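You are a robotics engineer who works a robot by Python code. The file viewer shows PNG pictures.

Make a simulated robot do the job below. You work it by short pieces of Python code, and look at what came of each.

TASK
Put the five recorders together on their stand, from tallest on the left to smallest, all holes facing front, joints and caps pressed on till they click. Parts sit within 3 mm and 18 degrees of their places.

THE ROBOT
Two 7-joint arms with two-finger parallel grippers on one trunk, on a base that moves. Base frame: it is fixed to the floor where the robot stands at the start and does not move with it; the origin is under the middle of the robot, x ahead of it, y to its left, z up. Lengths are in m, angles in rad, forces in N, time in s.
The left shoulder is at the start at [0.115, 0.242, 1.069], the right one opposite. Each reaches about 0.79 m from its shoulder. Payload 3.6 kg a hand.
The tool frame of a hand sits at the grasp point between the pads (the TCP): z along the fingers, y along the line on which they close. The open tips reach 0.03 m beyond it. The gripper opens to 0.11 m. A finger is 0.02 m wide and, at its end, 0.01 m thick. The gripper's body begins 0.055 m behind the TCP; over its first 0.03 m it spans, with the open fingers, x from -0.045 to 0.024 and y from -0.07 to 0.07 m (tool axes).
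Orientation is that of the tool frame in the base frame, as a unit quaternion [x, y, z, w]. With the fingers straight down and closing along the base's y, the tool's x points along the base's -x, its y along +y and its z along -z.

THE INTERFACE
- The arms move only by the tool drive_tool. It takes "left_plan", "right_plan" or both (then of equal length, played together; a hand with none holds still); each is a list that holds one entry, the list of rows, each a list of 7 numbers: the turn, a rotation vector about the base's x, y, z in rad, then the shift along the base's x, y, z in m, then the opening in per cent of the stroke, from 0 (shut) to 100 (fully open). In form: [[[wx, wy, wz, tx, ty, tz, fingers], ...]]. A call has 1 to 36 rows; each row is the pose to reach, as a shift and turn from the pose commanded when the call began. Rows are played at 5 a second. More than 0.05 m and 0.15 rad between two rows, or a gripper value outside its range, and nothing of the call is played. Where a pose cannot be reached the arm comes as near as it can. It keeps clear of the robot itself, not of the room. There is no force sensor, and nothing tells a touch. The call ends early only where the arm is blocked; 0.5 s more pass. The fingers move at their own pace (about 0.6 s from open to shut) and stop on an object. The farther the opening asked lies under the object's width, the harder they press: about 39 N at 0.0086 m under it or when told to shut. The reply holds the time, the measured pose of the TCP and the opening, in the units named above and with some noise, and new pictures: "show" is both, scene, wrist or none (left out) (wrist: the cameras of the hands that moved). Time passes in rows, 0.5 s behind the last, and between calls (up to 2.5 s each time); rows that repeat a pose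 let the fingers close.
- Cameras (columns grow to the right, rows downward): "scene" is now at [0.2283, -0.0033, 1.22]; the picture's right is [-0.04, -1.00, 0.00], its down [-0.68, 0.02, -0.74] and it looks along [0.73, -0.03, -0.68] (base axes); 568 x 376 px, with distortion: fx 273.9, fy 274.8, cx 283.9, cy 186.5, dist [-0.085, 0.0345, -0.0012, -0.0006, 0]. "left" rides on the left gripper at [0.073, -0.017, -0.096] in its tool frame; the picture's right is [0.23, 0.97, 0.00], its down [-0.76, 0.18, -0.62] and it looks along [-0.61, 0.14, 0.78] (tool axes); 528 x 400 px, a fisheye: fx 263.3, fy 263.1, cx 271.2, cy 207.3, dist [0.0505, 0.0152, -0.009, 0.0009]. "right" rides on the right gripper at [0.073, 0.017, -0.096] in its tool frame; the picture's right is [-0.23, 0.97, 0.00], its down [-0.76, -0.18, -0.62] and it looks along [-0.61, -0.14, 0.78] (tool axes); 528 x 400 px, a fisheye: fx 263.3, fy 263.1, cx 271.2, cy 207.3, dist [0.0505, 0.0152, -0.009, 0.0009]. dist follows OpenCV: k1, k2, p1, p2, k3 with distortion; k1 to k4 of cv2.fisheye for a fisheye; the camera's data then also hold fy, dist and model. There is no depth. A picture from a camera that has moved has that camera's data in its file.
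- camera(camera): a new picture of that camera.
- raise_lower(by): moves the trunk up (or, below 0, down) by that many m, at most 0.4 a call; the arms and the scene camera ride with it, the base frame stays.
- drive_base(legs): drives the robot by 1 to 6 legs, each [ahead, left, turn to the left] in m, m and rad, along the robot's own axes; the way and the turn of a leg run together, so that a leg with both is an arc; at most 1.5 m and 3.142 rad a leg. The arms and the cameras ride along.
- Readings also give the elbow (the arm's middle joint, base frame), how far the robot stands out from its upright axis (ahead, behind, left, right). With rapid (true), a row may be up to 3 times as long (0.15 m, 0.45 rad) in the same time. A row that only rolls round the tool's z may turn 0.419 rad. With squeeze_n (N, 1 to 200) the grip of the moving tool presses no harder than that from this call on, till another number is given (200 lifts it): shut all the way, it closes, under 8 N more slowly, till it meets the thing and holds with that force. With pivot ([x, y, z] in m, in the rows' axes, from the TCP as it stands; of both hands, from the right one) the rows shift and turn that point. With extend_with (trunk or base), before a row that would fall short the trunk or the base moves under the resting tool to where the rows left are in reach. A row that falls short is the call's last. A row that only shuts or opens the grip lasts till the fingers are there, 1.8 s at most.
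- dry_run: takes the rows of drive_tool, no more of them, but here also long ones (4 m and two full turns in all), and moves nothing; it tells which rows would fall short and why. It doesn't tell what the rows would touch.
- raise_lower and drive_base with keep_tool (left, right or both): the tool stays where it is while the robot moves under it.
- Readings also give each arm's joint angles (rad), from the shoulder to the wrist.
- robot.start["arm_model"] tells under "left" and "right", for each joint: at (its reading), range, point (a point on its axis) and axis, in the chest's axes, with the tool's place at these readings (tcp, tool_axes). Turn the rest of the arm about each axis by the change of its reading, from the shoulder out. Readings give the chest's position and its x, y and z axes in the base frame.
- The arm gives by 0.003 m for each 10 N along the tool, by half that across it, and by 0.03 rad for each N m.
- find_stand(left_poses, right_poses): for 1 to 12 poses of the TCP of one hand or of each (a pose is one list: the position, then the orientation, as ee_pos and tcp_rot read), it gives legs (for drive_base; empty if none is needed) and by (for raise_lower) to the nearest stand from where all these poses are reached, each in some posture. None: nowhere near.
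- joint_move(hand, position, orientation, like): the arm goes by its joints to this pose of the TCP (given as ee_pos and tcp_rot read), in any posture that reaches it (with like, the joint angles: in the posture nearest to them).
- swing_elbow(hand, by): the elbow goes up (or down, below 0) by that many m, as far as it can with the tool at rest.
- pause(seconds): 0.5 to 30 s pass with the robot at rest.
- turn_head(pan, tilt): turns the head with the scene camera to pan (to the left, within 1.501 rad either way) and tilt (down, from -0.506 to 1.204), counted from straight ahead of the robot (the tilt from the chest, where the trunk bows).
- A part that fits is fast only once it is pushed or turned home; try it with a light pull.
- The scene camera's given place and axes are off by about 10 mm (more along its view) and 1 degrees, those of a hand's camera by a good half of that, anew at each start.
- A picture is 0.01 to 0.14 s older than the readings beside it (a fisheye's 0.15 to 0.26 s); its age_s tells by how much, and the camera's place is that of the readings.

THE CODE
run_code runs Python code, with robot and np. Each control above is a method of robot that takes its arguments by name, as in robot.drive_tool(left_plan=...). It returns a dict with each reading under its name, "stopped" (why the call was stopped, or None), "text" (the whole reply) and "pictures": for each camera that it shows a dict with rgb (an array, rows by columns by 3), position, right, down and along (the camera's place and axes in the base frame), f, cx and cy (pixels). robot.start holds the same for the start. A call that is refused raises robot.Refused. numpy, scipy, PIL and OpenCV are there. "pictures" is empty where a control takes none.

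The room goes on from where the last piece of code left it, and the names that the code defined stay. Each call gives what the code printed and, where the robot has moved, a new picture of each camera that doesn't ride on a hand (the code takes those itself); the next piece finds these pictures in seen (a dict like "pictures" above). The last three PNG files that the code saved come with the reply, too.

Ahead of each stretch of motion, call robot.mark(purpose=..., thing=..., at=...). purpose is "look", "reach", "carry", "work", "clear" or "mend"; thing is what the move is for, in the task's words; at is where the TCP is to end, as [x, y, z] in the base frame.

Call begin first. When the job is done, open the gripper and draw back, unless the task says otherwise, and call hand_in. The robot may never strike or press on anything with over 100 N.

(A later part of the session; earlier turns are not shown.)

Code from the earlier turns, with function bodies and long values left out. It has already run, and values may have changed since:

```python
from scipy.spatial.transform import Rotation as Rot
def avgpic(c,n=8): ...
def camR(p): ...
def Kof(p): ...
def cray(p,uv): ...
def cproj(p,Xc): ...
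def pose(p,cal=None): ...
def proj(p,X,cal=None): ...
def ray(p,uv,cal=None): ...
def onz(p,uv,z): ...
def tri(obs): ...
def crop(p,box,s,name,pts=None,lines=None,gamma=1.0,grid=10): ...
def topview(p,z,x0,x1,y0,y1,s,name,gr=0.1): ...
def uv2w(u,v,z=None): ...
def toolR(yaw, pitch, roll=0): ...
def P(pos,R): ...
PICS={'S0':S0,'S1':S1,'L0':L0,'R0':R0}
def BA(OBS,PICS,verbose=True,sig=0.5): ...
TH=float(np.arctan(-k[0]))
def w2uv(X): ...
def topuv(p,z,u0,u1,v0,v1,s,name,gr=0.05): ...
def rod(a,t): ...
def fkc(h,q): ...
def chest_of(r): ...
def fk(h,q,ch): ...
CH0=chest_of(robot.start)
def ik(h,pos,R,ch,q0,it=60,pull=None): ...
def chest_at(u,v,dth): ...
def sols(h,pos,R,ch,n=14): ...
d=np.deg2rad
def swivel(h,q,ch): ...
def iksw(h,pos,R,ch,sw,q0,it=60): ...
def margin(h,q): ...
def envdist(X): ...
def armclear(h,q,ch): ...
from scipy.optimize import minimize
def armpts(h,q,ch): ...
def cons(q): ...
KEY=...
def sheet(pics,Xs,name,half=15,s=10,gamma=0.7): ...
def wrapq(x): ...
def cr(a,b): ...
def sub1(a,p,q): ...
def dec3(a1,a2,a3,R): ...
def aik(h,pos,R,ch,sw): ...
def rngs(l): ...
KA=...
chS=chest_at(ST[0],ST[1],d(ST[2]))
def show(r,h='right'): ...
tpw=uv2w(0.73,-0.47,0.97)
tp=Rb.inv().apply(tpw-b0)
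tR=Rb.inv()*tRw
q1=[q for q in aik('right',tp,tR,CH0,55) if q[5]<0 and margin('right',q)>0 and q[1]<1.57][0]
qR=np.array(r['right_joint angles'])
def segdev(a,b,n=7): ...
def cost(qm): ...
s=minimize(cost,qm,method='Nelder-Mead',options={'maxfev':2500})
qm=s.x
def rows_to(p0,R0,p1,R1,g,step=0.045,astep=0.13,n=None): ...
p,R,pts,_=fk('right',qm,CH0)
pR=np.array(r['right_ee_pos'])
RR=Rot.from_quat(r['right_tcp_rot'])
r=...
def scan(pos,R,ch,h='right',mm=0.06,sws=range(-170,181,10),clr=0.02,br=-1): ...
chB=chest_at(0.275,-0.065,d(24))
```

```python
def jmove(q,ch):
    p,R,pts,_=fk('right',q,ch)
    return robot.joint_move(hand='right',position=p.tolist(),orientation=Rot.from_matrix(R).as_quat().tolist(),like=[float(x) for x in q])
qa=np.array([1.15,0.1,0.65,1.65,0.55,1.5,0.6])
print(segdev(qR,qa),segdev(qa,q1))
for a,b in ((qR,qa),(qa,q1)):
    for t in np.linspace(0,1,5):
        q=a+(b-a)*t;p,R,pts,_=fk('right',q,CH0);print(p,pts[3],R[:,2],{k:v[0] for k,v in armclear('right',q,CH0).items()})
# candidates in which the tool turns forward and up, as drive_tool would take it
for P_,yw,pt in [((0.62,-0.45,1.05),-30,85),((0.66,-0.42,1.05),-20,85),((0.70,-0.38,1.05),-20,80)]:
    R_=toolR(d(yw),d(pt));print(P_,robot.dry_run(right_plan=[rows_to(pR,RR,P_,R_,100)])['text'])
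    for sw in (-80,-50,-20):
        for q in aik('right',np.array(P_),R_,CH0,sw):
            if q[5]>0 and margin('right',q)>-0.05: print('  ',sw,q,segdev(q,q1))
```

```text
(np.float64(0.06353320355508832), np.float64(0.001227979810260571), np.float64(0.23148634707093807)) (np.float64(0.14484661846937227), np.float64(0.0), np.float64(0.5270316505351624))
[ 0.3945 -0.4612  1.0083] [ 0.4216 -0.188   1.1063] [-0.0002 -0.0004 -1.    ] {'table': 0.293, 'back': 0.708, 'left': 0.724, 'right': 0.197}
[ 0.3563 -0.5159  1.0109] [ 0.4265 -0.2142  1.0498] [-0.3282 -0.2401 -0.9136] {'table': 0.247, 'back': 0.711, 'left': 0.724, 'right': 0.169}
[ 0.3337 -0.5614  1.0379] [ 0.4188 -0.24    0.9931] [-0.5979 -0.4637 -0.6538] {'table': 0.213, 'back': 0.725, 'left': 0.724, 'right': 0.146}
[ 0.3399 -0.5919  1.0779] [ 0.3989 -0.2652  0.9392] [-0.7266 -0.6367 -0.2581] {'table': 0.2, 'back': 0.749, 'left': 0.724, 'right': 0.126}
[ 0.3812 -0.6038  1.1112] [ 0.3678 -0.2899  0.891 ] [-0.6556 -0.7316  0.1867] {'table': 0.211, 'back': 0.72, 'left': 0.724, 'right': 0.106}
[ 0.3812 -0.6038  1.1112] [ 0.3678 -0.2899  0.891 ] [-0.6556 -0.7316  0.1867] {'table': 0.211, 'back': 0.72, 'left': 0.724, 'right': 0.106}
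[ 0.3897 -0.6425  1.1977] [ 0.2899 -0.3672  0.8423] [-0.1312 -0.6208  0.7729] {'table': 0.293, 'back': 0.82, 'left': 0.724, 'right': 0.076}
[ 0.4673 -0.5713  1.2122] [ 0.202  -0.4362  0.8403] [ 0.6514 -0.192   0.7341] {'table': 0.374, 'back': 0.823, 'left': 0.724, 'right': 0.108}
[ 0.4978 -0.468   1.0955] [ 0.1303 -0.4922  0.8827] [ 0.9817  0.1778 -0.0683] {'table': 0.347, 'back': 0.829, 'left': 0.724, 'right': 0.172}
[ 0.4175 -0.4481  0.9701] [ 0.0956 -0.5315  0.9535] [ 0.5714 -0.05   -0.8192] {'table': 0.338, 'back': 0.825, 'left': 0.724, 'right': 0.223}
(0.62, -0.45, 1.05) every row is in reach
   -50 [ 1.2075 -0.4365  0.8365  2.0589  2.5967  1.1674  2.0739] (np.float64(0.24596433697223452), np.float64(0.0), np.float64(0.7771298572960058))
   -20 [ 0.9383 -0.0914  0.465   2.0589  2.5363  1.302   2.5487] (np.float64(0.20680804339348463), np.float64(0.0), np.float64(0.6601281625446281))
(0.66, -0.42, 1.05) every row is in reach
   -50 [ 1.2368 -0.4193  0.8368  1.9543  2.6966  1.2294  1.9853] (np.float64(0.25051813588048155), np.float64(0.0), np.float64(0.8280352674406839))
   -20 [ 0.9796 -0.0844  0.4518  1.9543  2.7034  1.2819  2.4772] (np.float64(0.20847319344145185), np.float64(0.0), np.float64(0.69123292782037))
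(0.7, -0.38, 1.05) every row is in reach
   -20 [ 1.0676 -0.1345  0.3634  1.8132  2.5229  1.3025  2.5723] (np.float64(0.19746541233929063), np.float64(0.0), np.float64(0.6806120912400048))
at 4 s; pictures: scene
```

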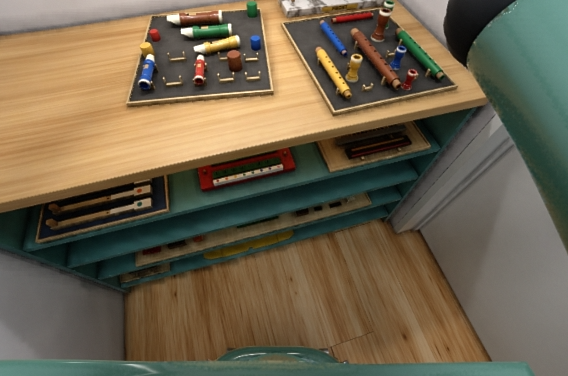

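```python
def seg2(a,b,n=7):
    F=[fk('right',a+(b-a)*t,CH0) for t in np.linspace(0,1,n)];P_=np.array([f[0] for f in F]);t=np.linspace(0,1,n)[:,None]
    dev=np.linalg.norm(P_-(P_[0]*(1-t)+P_[-1]*t),axis=1).max()
    ang=sum(np.arccos(np.clip((np.trace(F[i][1].T@F[i+1][1])-1)/2,-1,1)) for i in range(n-1))
    E=np.array([f[2][3] for f in F])
    return dev,min(P_[0,2],P_[-1,2])-P_[:,2].min(),np.linalg.norm(np.diff(P_,axis=0),axis=1).sum(),ang,(np.maximum(E[:,0]-0.36,-0.28-E[:,1])).min()
def cost(qm):
    a=seg2(qR,qm);b=seg2(qm,q1);c=a[2]+b[2]+0.05*(np.linalg.norm(qm-qR)+np.linalg.norm(qm-q1))+0.25*(a[3]+b[3])
    c+=200*(max(0,a[0]-0.09)**2+max(0,b[0]-0.09)**2+max(0,a[1]-0.01)**2+max(0,b[1]-0.01)**2+max(0,-a[4])**2)+20*max(0,0.1-margin('right',qm))**2
    p,R,pts,_=fk('right',qm,CH0);c+=100*max(0,0.99-p[2])**2+300*max(0,-0.5-p[1])**2+300*max(0,0.93-pts[5][2])**2+300*max(0,0.88-pts[3][2])**2
    return c
s=minimize(cost,[1.0,0.2,0.3,1.2,1.7,0.3,1.3],method='Nelder-Mead',options={'maxfev':2500});qm=s.x
print(qm,np.round(seg2(qR,qm),3),np.round(seg2(qm,q1),3))
for a,b in ((qR,qm),(qm,q1)):
    for t in np.linspace(0,1,5):
        q=a+(b-a)*t;p,R,pts,_=fk('right',q,CH0);print(p,pts[3],R[:,2],R[:,0],{k:v[0] for k,v in armclear('right',q,CH0).items()})
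```

```text
[ 1.1146 -0.3112  0.462   1.8438  0.8105  0.9599  0.4916] [ 0.1    0.     0.284  2.278 -0.003] [ 0.099  0.     0.314  3.606 -0.036]
[ 0.3945 -0.4612  1.0083] [ 0.4216 -0.188   1.1063] [-0.0002 -0.0004 -1.    ] [-1.      0.0012  0.0002] {'table': 0.293, 'back': 0.708, 'left': 0.724, 'right': 0.197}
[ 0.368  -0.5033  1.0255] [ 0.4219 -0.1817  1.0488] [-0.3108 -0.3689 -0.876 ] [-0.9072 -0.1598  0.3892] {'table': 0.243, 'back': 0.706, 'left': 0.724, 'right': 0.177}
[ 0.3765 -0.5305  1.0705] [ 0.4112 -0.1744  0.9921] [-0.4554 -0.7123 -0.534 ] [-0.6418 -0.153   0.7514] {'table': 0.205, 'back': 0.714, 'left': 0.724, 'right': 0.144}
[ 0.4281 -0.5249  1.1207] [ 0.3895 -0.1665  0.9382] [-0.3601 -0.9293 -0.0825] [-0.2872  0.0262  0.9575] {'table': 0.184, 'back': 0.696, 'left': 0.719, 'right': 0.123}
[ 0.5126 -0.4737  1.1476] [ 0.3575 -0.158   0.8894] [-0.0428 -0.9447  0.3252] [0.0192 0.3246 0.9456] {'table': 0.185, 'back': 0.652, 'left': 0.702, 'right': 0.119}
[ 0.5126 -0.4737  1.1476] [ 0.3575 -0.158   0.8894] [-0.0428 -0.9447  0.3252] [0.0192 0.3246 0.9456] {'table': 0.185, 'back': 0.652, 'left': 0.702, 'right': 0.119}
[ 0.5089 -0.5237  1.1628] [ 0.299  -0.2712  0.8177] [ 0.3114 -0.5782  0.7542] [0.2825 0.8141 0.5074] {'table': 0.244, 'back': 0.717, 'left': 0.724, 'right': 0.105}
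[ 0.519  -0.4857  1.1383] [ 0.2087 -0.3803  0.805 ] [ 0.8099 -0.0272  0.5859] [ 0.1794  0.9625 -0.2033] {'table': 0.295, 'back': 0.768, 'left': 0.724, 'right': 0.142}
[ 0.4948 -0.436   1.0446] [ 0.1287 -0.4711  0.8571] [ 0.9479  0.2642 -0.1782] [-0.3119  0.6539 -0.6893] {'table': 0.317, 'back': 0.817, 'left': 0.724, 'right': 0.187}
[ 0.4175 -0.4481  0.9701] [ 0.0956 -0.5315  0.9535] [ 0.5714 -0.05   -0.8192] [-0.816   0.0714 -0.5736] {'table': 0.338, 'back': 0.825, 'left': 0.724, 'right': 0.223}
at 4 s; pictures: none, as the robot has not moved
```

```python
def cost(qm):
    a=seg2(qR,qm,6);b=seg2(qm,q1,6);c=a[2]+b[2]+0.05*(np.linalg.norm(qm-qR)+np.linalg.norm(qm-q1))+0.3*(a[3]+b[3])
    c+=200*(max(0,a[0]-0.12)**2+max(0,b[0]-0.12)**2+max(0,a[1]-0.01)**2+max(0,b[1]-0.01)**2)+20*max(0,0.1-margin('right',qm))**2
    p,R,pts,_=fk('right',qm,CH0);c+=100*max(0,0.99-p[2])**2+300*max(0,-0.5-p[1])**2+300*max(0,0.95-pts[5][2])**2+100*max(0,0.0-qm[1])**2
    return c
res=[]
for q0 in ([0.8,0.15,0.2,1.6,1.2,0,1.0],[1.2,0.1,0.5,0.9,1.0,0,0.8],[0.9,0.5,0.1,1.2,1.7,0.5,1.7],[1.4,0.0,0.9,0.9,0.5,-0.5,0.5]):
    s=minimize(cost,q0,method='BFGS',options={'maxiter':40});res.append((s.fun,s.x));print(round(s.fun,2),s.x,np.round(seg2(qR,s.x),3),np.round(seg2(s.x,q1),3))
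qm=min(res,key=lambda x:x[0])[1]
for a,b in ((qR,qm),(qm,q1)):
    for t in np.linspace(0,1,5):
        q=a+(b-a)*t;p,R,pts,_=fk('right',q,CH0);print(p,pts[3],R[:,2],R[:,0],{k:v[0] for k,v in armclear('right',q,CH0).items()})
```

```text
2.64 [ 0.7123 -0.0014  0.2912  1.7943  0.5672  1.3546  0.4204] [ 0.114  0.001  0.271  2.486 -0.036] [ 0.122  0.     0.324  3.348 -0.031]
2.64 [ 0.7123 -0.0014  0.2912  1.7943  0.5672  1.3546  0.4204] [ 0.114  0.001  0.271  2.486 -0.036] [ 0.122  0.     0.324  3.348 -0.031]
2.64 [ 0.7123 -0.0014  0.2912  1.7943  0.5672  1.3546  0.4204] [ 0.114  0.001  0.271  2.486 -0.036] [ 0.122  0.     0.324  3.348 -0.031]
2.64 [ 0.7123 -0.0014  0.2912  1.7943  0.5672  1.3546  0.4204] [ 0.114  0.001  0.271  2.486 -0.036] [ 0.122  0.     0.324  3.348 -0.031]
[ 0.3945 -0.4612  1.0083] [ 0.4216 -0.188   1.1063] [-0.0002 -0.0004 -1.    ] [-1.      0.0012  0.0002] {'table': 0.293, 'back': 0.708, 'left': 0.724, 'right': 0.197}
[ 0.3488 -0.5123  1.0132] [ 0.422  -0.205   1.0183] [-0.4116 -0.3341 -0.8479] [-0.8894 -0.0557  0.4537] {'table': 0.223, 'back': 0.713, 'left': 0.724, 'right': 0.182}
[ 0.3412 -0.5391  1.0491] [ 0.3962 -0.2207  0.9328] [-0.6615 -0.6201 -0.4217] [-0.5459  0.0127  0.8377] {'table': 0.188, 'back': 0.742, 'left': 0.724, 'right': 0.156}
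[ 0.3862 -0.5309  1.079 ] [ 0.3456 -0.2353  0.8575] [-0.6    -0.7892  0.1309] [-0.0542  0.2034  0.9776] {'table': 0.207, 'back': 0.702, 'left': 0.724, 'right': 0.13}
[ 0.468  -0.4822  1.0585] [ 0.274  -0.2491  0.7997] [-0.2075 -0.7923  0.5737] [0.3873 0.472  0.7919] {'table': 0.156, 'back': 0.681, 'left': 0.724, 'right': 0.129}
[ 0.468  -0.4822  1.0585] [ 0.274  -0.2491  0.7997] [-0.2075 -0.7923  0.5737] [0.3873 0.472  0.7919] {'table': 0.156, 'back': 0.681, 'left': 0.724, 'right': 0.129}
[ 0.5036 -0.5218  1.1047] [ 0.214  -0.3388  0.7888] [ 0.3672 -0.4808  0.7962] [0.5208 0.8156 0.2523] {'table': 0.23, 'back': 0.738, 'left': 0.724, 'right': 0.106}
[ 0.5334 -0.4847  1.0934] [ 0.154  -0.4201  0.8154] [ 0.8751 -0.0171  0.4836] [ 0.2146  0.9095 -0.3562] {'table': 0.267, 'back': 0.768, 'left': 0.724, 'right': 0.136}
[ 0.5031 -0.4342  1.0208] [ 0.1105 -0.4861  0.8743] [ 0.9356  0.2492 -0.2501] [-0.3525  0.6198 -0.7011] {'table': 0.302, 'back': 0.802, 'left': 0.724, 'right': 0.179}
[ 0.4175 -0.4481  0.9701] [ 0.0956 -0.5315  0.9535] [ 0.5714 -0.05   -0.8192] [-0.816   0.0714 -0.5736] {'table': 0.338, 'back': 0.825, 'left': 0.724, 'right': 0.223}
at 4 s; pictures: none, as the robot has not moved
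```

```python
robot.mark(purpose='reach',thing='foot of the tallest recorder',at=tp.tolist())
ok=False
for t in (1.0,0.75,0.5,0.3):
    try:
        r=jmove(qR+(qm-qR)*t,CH0);print('leg',t);show(r);ok=True;break
    except robot.Refused as e: print(t,'refused',e)
if ok:
    try:
        r=jmove(q1,CH0);show(r)
    except robot.Refused as e: print('refused',e)
```

```text
1.0 refused it found no way there; nothing moved
leg 0.75
t 6.9 stopped None tcp [ 0.2213 -0.6179  1.0803] w 0.1101 q [ 2.25 -0.38  2.19  1.83 -1.12  1.34  2.  ] sw -123 elb [ 0.331 -0.248  1.186] chest [0.0928 0.0003 1.0844] {'table': 0.253, 'back': 0.702, 'left': 0.7, 'right': 0.13}
t 15.5 stopped None tcp [ 0.2752 -0.5469  0.9693] w 0.1101 q [-0.26  1.17  0.93  2.36  1.86 -1.9   1.13] sw 62 elb [-0.076 -0.536  0.984] chest [ 0.0921 -0.0004  1.0855] {'table': 0.338, 'back': 0.825, 'left': 0.723, 'right': 0.223}
at 16 s; pictures: scene
```

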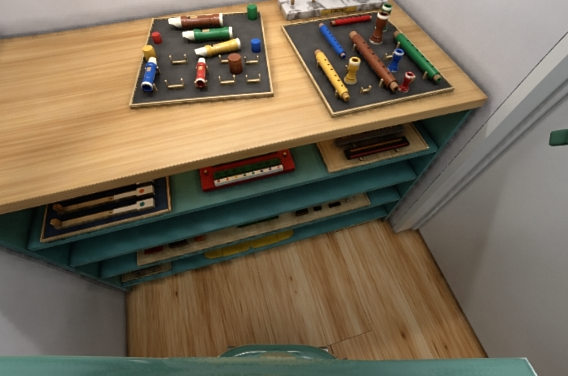

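```python
def avgpic(c,n=8):
    ims=[];ps=[]
    for i in range(n):
        p=robot.camera(camera=c)['pictures'][c];ims.append(p['rgb'].astype(np.float32));ps.append(p)
    q=dict(ps[-1]);q['rgb']=np.mean(ims,0)
    for k in ['position','right','down','along']:
        q[k]=np.mean([x[k] for x in ps],0);q[k+'_sd']=np.std([x[k] for x in ps],0)
    q['cam']=c;q['std']=np.std(ims,0).mean()
    return q
robot.mark(purpose='look',thing='stand, right tray and the door beside them',at=tp.tolist())
r=robot.turn_head(pan=-0.75,tilt=0.62);print(r['text'])
S3=avgpic('scene',6);R1=avgpic('right',10);L1=avgpic('left',16);PICS.update(S3=S3,R1=R1,L1=L1)
print(R1['position_sd'],R1['along_sd'],S3['position_sd'],S3['along_sd'],R1['std'])
crop(S3,(0,0,568,376),2.5,'a.png',grid=20,gamma=0.8);crop(R1,(0,0,528,400),2.5,'b.png',grid=20,gamma=0.8);crop(L1,(0,0,528,400),2.5,'c.png',grid=20,gamma=0.8)
```

```text
time_s: 17.0
left_ee_pos: [0.6017, 0.2043, 1.1002]
left_tcp_rot: [0.0, 1.0, 0.0, -0.001]
left_width: 0.1102
left_joint angles: [2.244, 0.485, -1.597, 1.161, 2.751, -2.384, 1.613]
left_elbow: [0.3753, 0.3619, 1.1959]
right_ee_pos: [0.4172, -0.4477, 0.9697]
right_tcp_rot: [0.043, 0.953, -0.015, 0.3]
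right_width: 0.1101
right_joint angles: [-0.257, 1.169, 0.932, 2.363, 1.861, -1.902, 1.136]
right_elbow: [0.0761, -0.5366, 0.9858]
trunk travel left (down, up): [-0.198, 0.565]
robot x, y, heading: [-0.0019, -0.0015, 0.001]
stands out: [0.652, 0.27, 0.428, 0.609]
chest position: [0.0918, -0.0003, 1.0855]
chest axes: [[0.9674, 0.0, -0.2533], [0.0, 1.0, 0.0001], [0.2533, -0.0001, 0.9674]]
head pan, tilt: [-0.752, 0.621]
[0. 0. 0.] [0. 0. 0.] [0. 0. 0.] [0. 0. 0.] 3.8145068
at 17 s; pictures: scene, a.png, b.png, c.png
```

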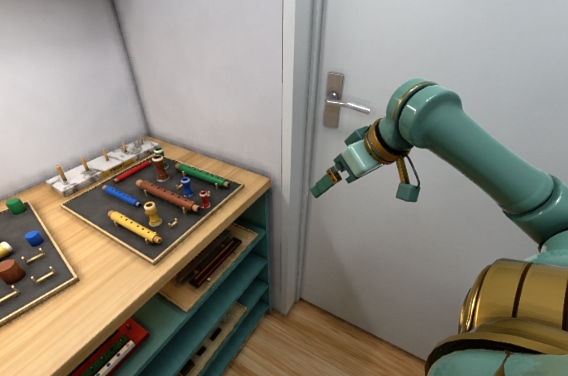

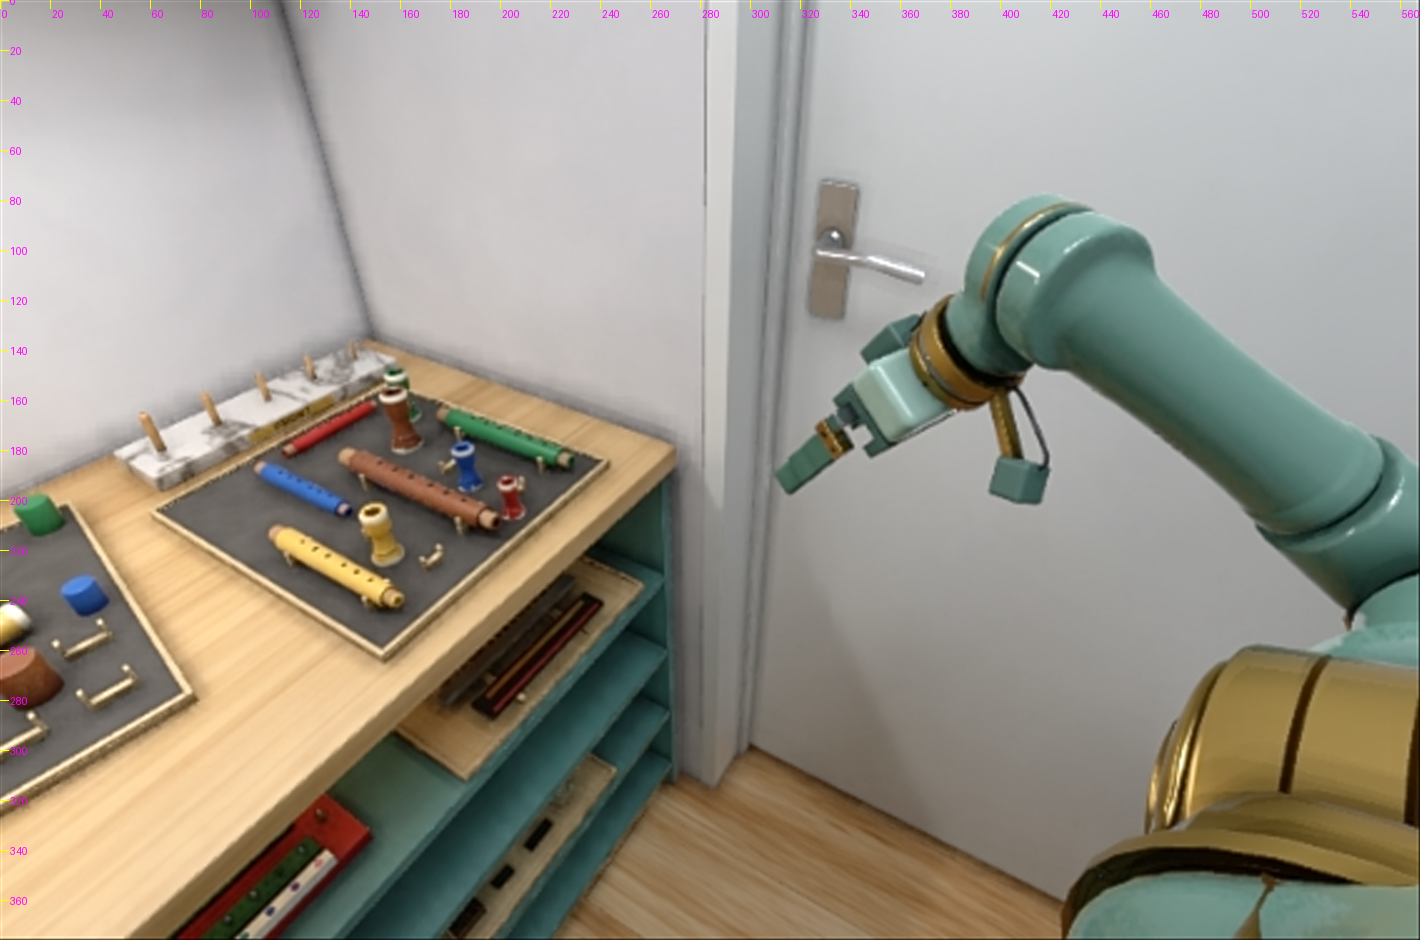

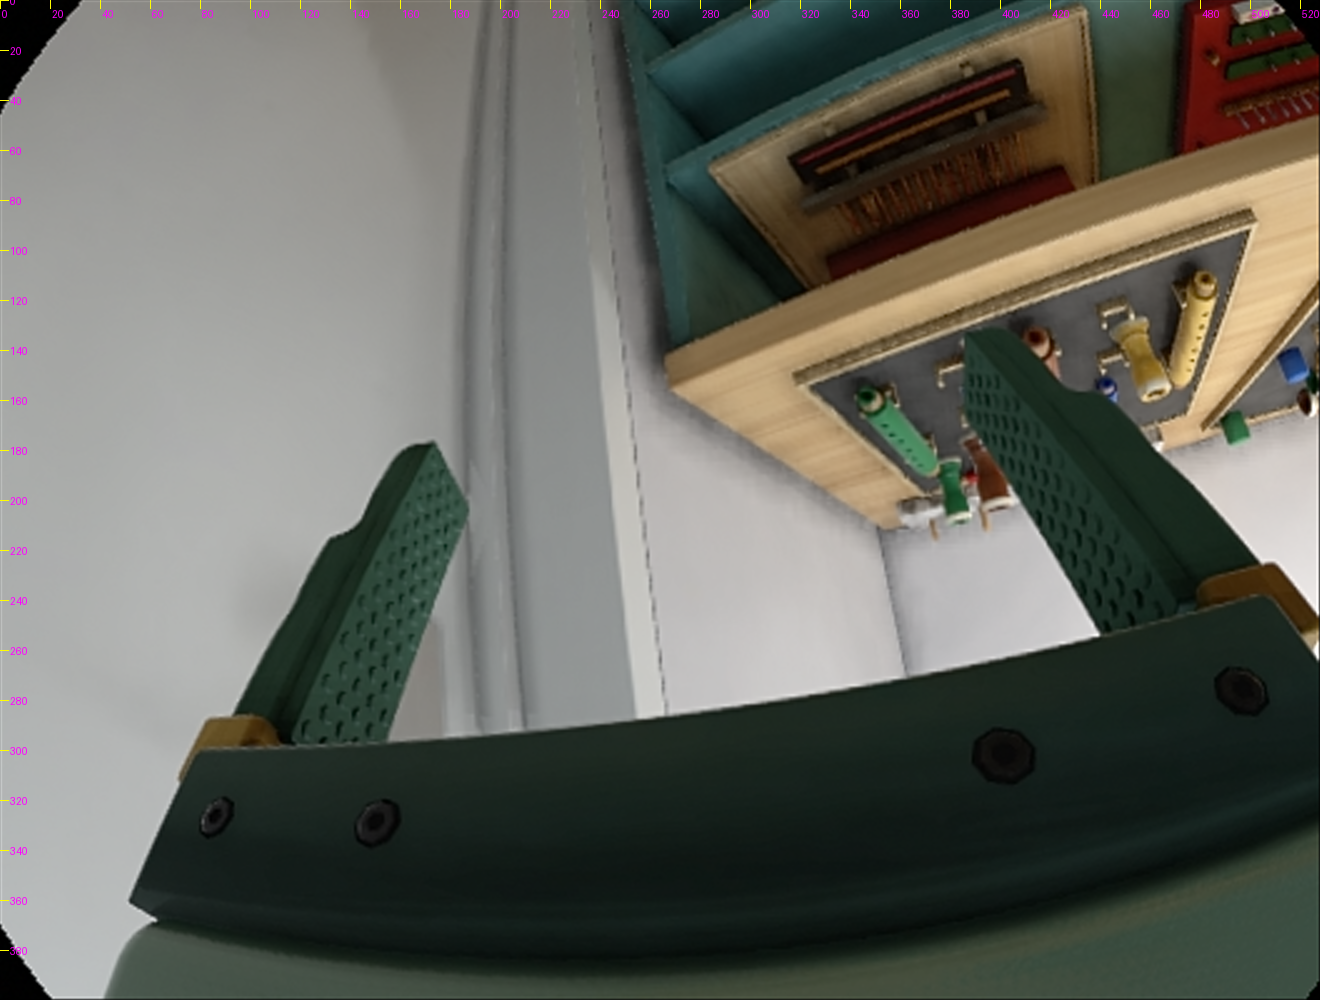

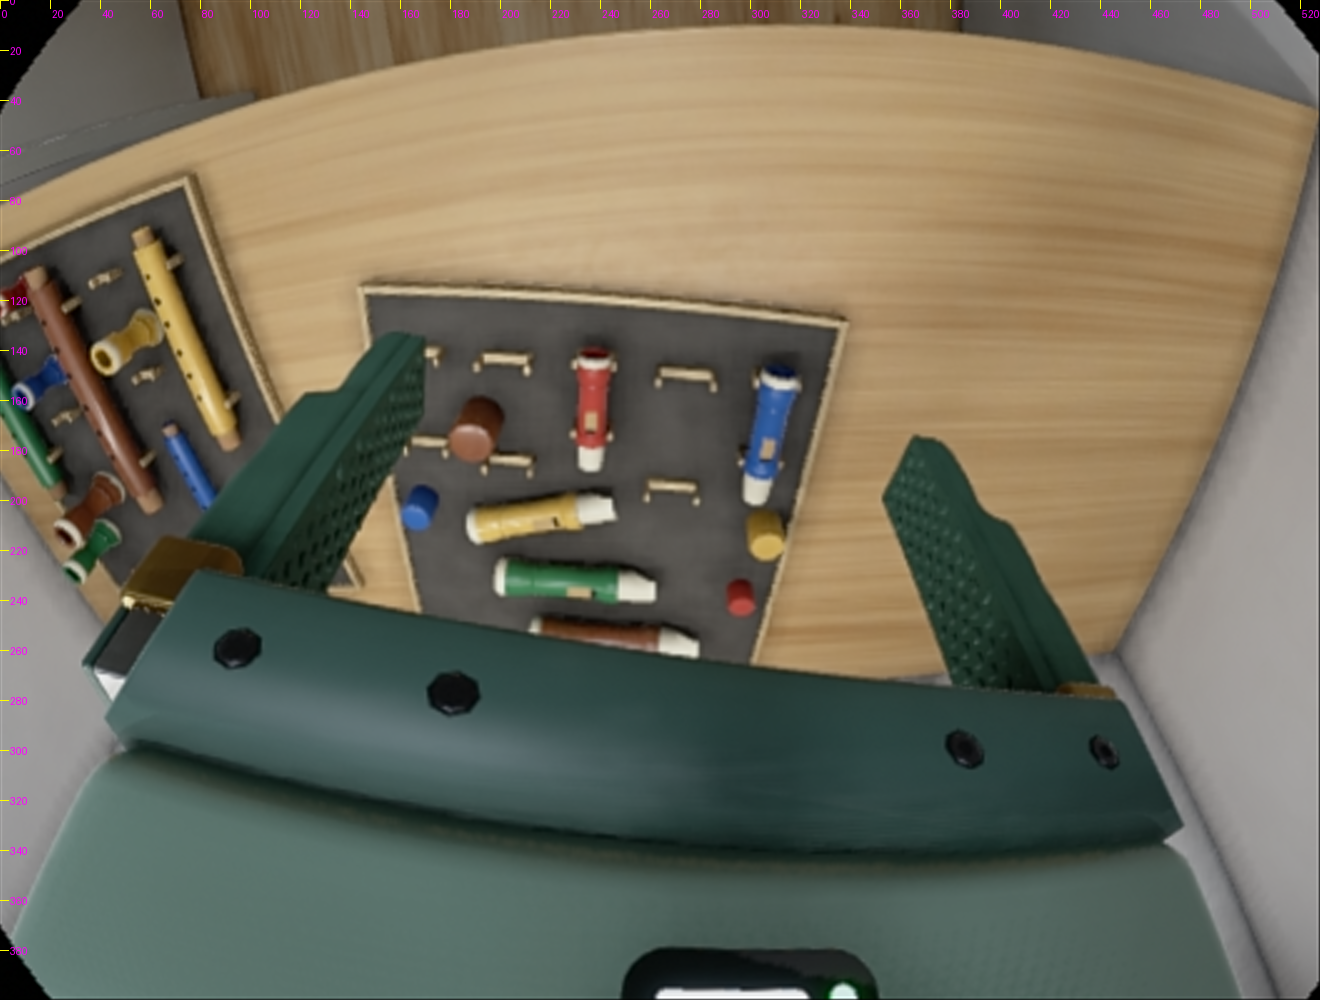

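```python
def leg_to(r,u,v,dth):
    x,y,h=r['robot x, y, heading'];D=uv2w(u,v)-[x,y];c,s=np.cos(h),np.sin(h);Db=np.array([c*D[0]+s*D[1],-s*D[0]+c*D[1]]);t=TH+dth-h
    V=np.array([[np.sin(t),-(1-np.cos(t))],[1-np.cos(t),np.sin(t)]])/t if abs(t)>1e-6 else np.eye(2)
    return [float(a) for a in np.linalg.solve(V,Db)]+[float(t)]
leg=leg_to(r,0.275,-0.06,d(5));print(leg)
robot.mark(purpose='reach',thing='foot of the tallest recorder',at=tpw.tolist())
r=robot.drive_base(legs=[leg]);print(r['text']);show(r);show(r,'left')
x,y,h=r['robot x, y, heading'];print(w2uv([x,y,0]),np.rad2deg(h-TH))
S4=avgpic('scene',6);R2=avgpic('right',16);L2=avgpic('left',16);PICS.update(S4=S4,R2=R2,L2=L2)
crop(S4,(0,0,568,376),2.5,'a.png',grid=20,gamma=0.8);crop(R2,(0,0,528,400),2.5,'b.png',grid=20,gamma=0.8);crop(L2,(0,0,528,400),2.5,'c.png',grid=20,gamma=0.8)
```

```text
[0.2833239692167562, -0.03181137247886622, 0.3709201695056121]
time_s: 21.4
left_ee_pos: [0.7681, 0.4326, 1.0996]
left_tcp_rot: [-0.187, 0.982, 0.0, 0.0]
left_width: 0.1102
left_joint angles: [2.244, 0.485, -1.597, 1.161, 2.751, -2.384, 1.613]
left_elbow: [0.4988, 0.4967, 1.1979]
right_ee_pos: [0.8365, -0.24, 0.9691]
right_tcp_rot: [-0.136, 0.944, 0.042, 0.297]
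right_width: 0.1101
right_joint angles: [-0.257, 1.169, 0.932, 2.363, 1.861, -1.904, 1.136]
right_elbow: [0.5533, -0.4487, 0.9847]
trunk travel left (down, up): [-0.199, 0.564]
robot x, y, heading: [0.2838, 0.0216, 0.376]
stands out: [0.652, 0.328, 0.427, 0.609]
chest position: [0.3678, 0.0556, 1.0856]
chest axes: [[0.8997, 0.3555, -0.2532], [-0.3674, 0.9301, 0.0003], [0.2356, 0.0927, 0.9674]]
head pan, tilt: [-0.752, 0.621]
t 21.4 stopped None tcp [ 0.7354 -0.4653  0.9691] w 0.1101 q [-0.26  1.17  0.93  2.36  1.86 -1.9   1.14] sw 62 elb [ 0.405 -0.586  0.985] chest [0.3678 0.0556 1.0856] {'table': 0.163, 'back': 0.391, 'left': 0.749, 'right': 0.062}
t 21.4 stopped None tcp [0.8587 0.1995 1.0996] w 0.1102 q [ 2.24  0.48 -1.6   1.16  2.75 -2.38  1.61] sw 93 elb [0.618 0.337 1.198] chest [0.3678 0.0556 1.0856] {'table': 0.273, 'back': 0.219, 'left': 0.114, 'right': 0.817}
[[ 0.2784 -0.059   0.    ]] 5.233757068457201
at 21 s; pictures: scene, a.png, b.png, c.png
```

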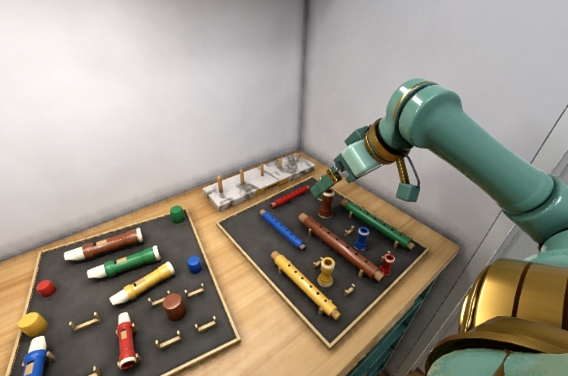

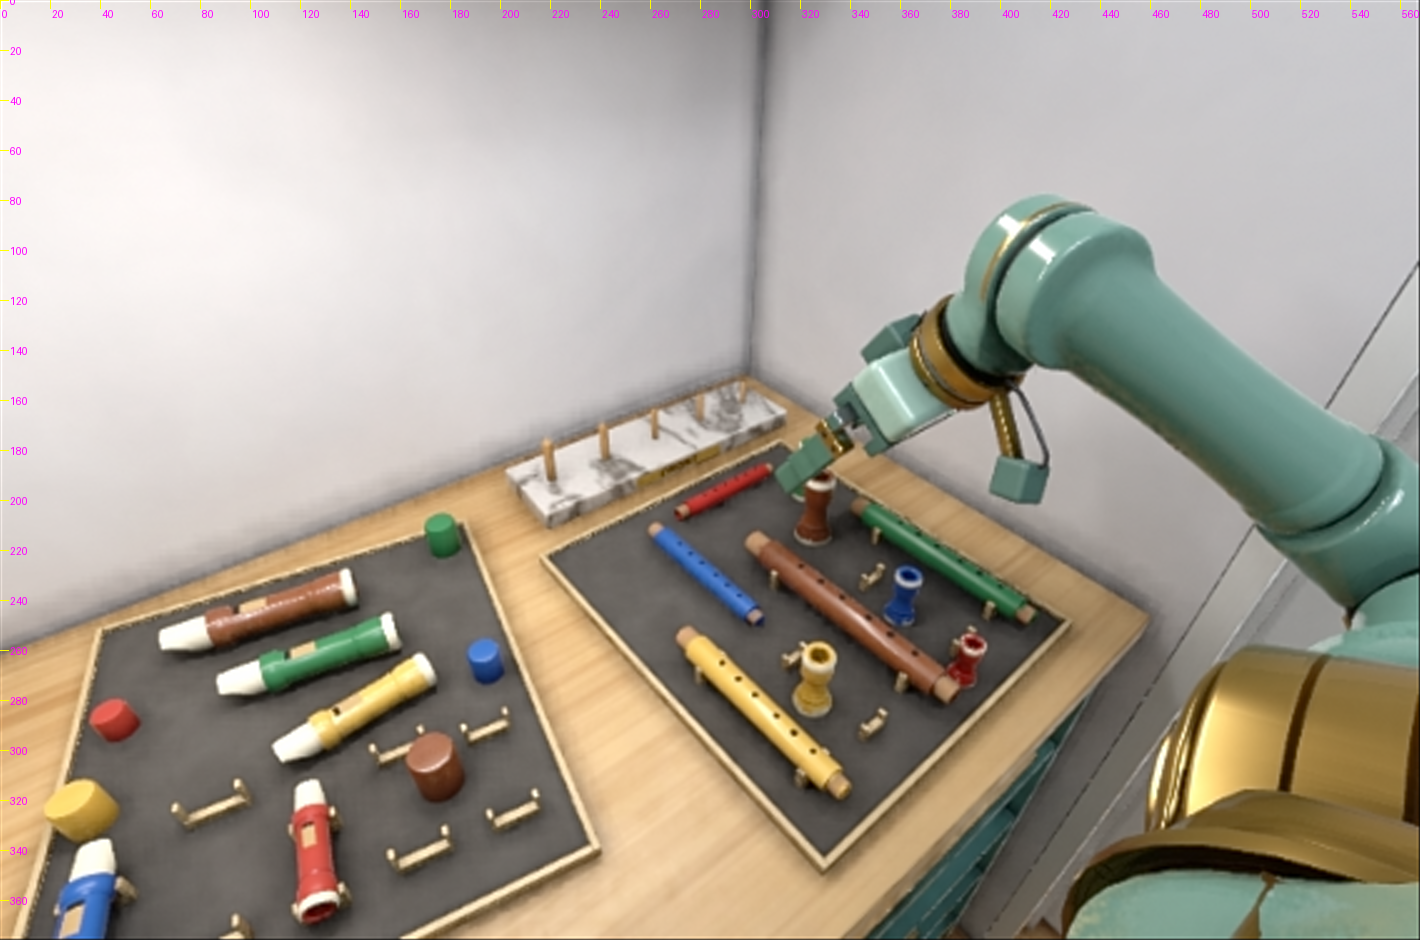

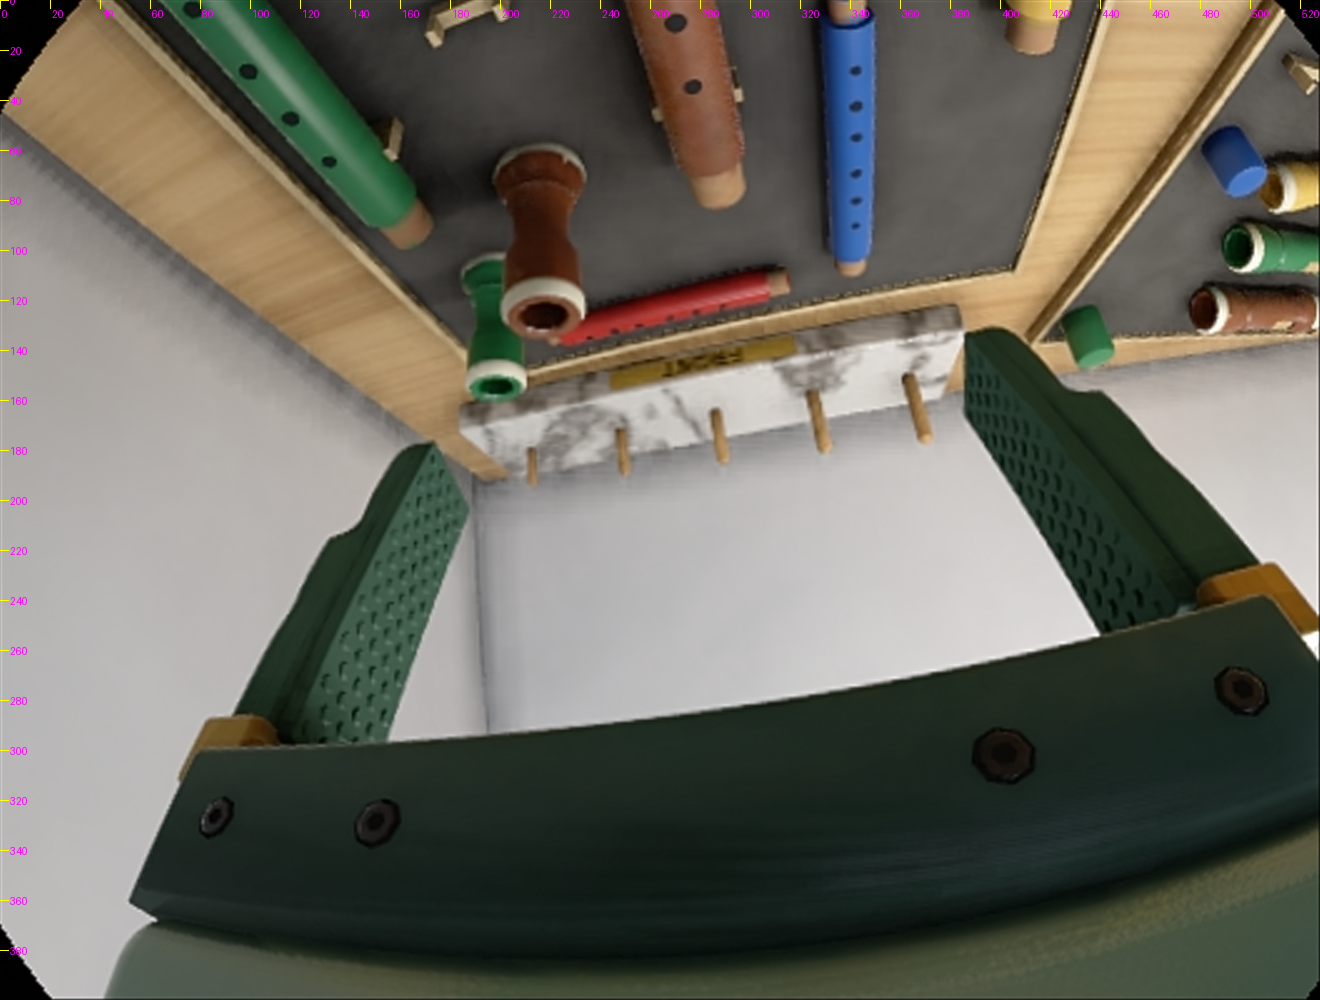

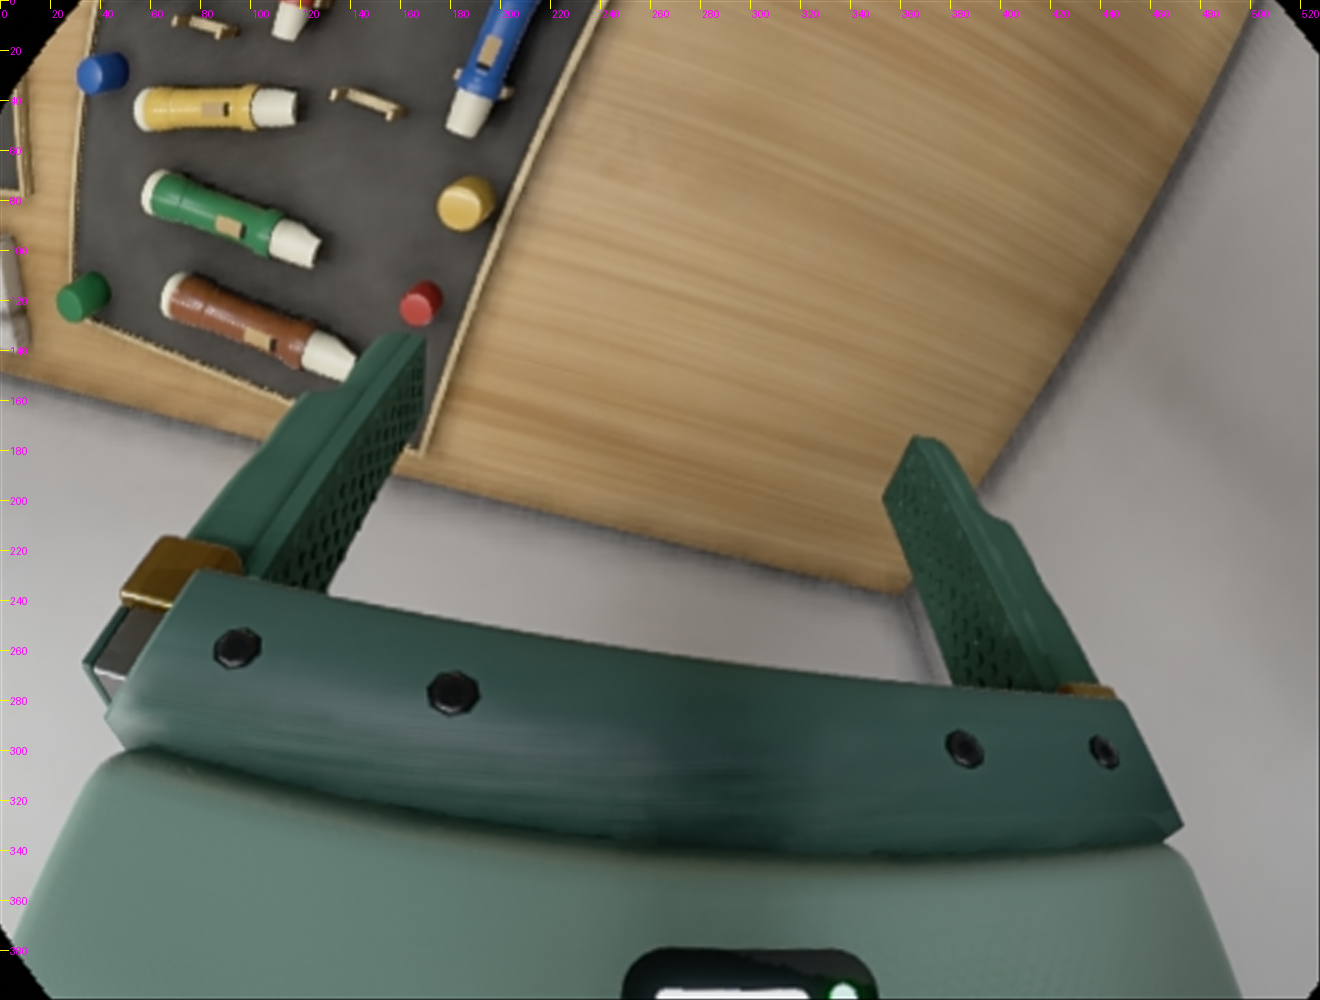

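```python
crop(S4,(240,170,430,330),8,'a.png',gamma=0.8);crop(R2,(150,0,400,200),6,'b.png',gamma=0.8);crop(S3,(40,125,250,270),7,'c.png',gamma=0.8)
```

```text
at 21 s; pictures: a.png, b.png, c.png
```

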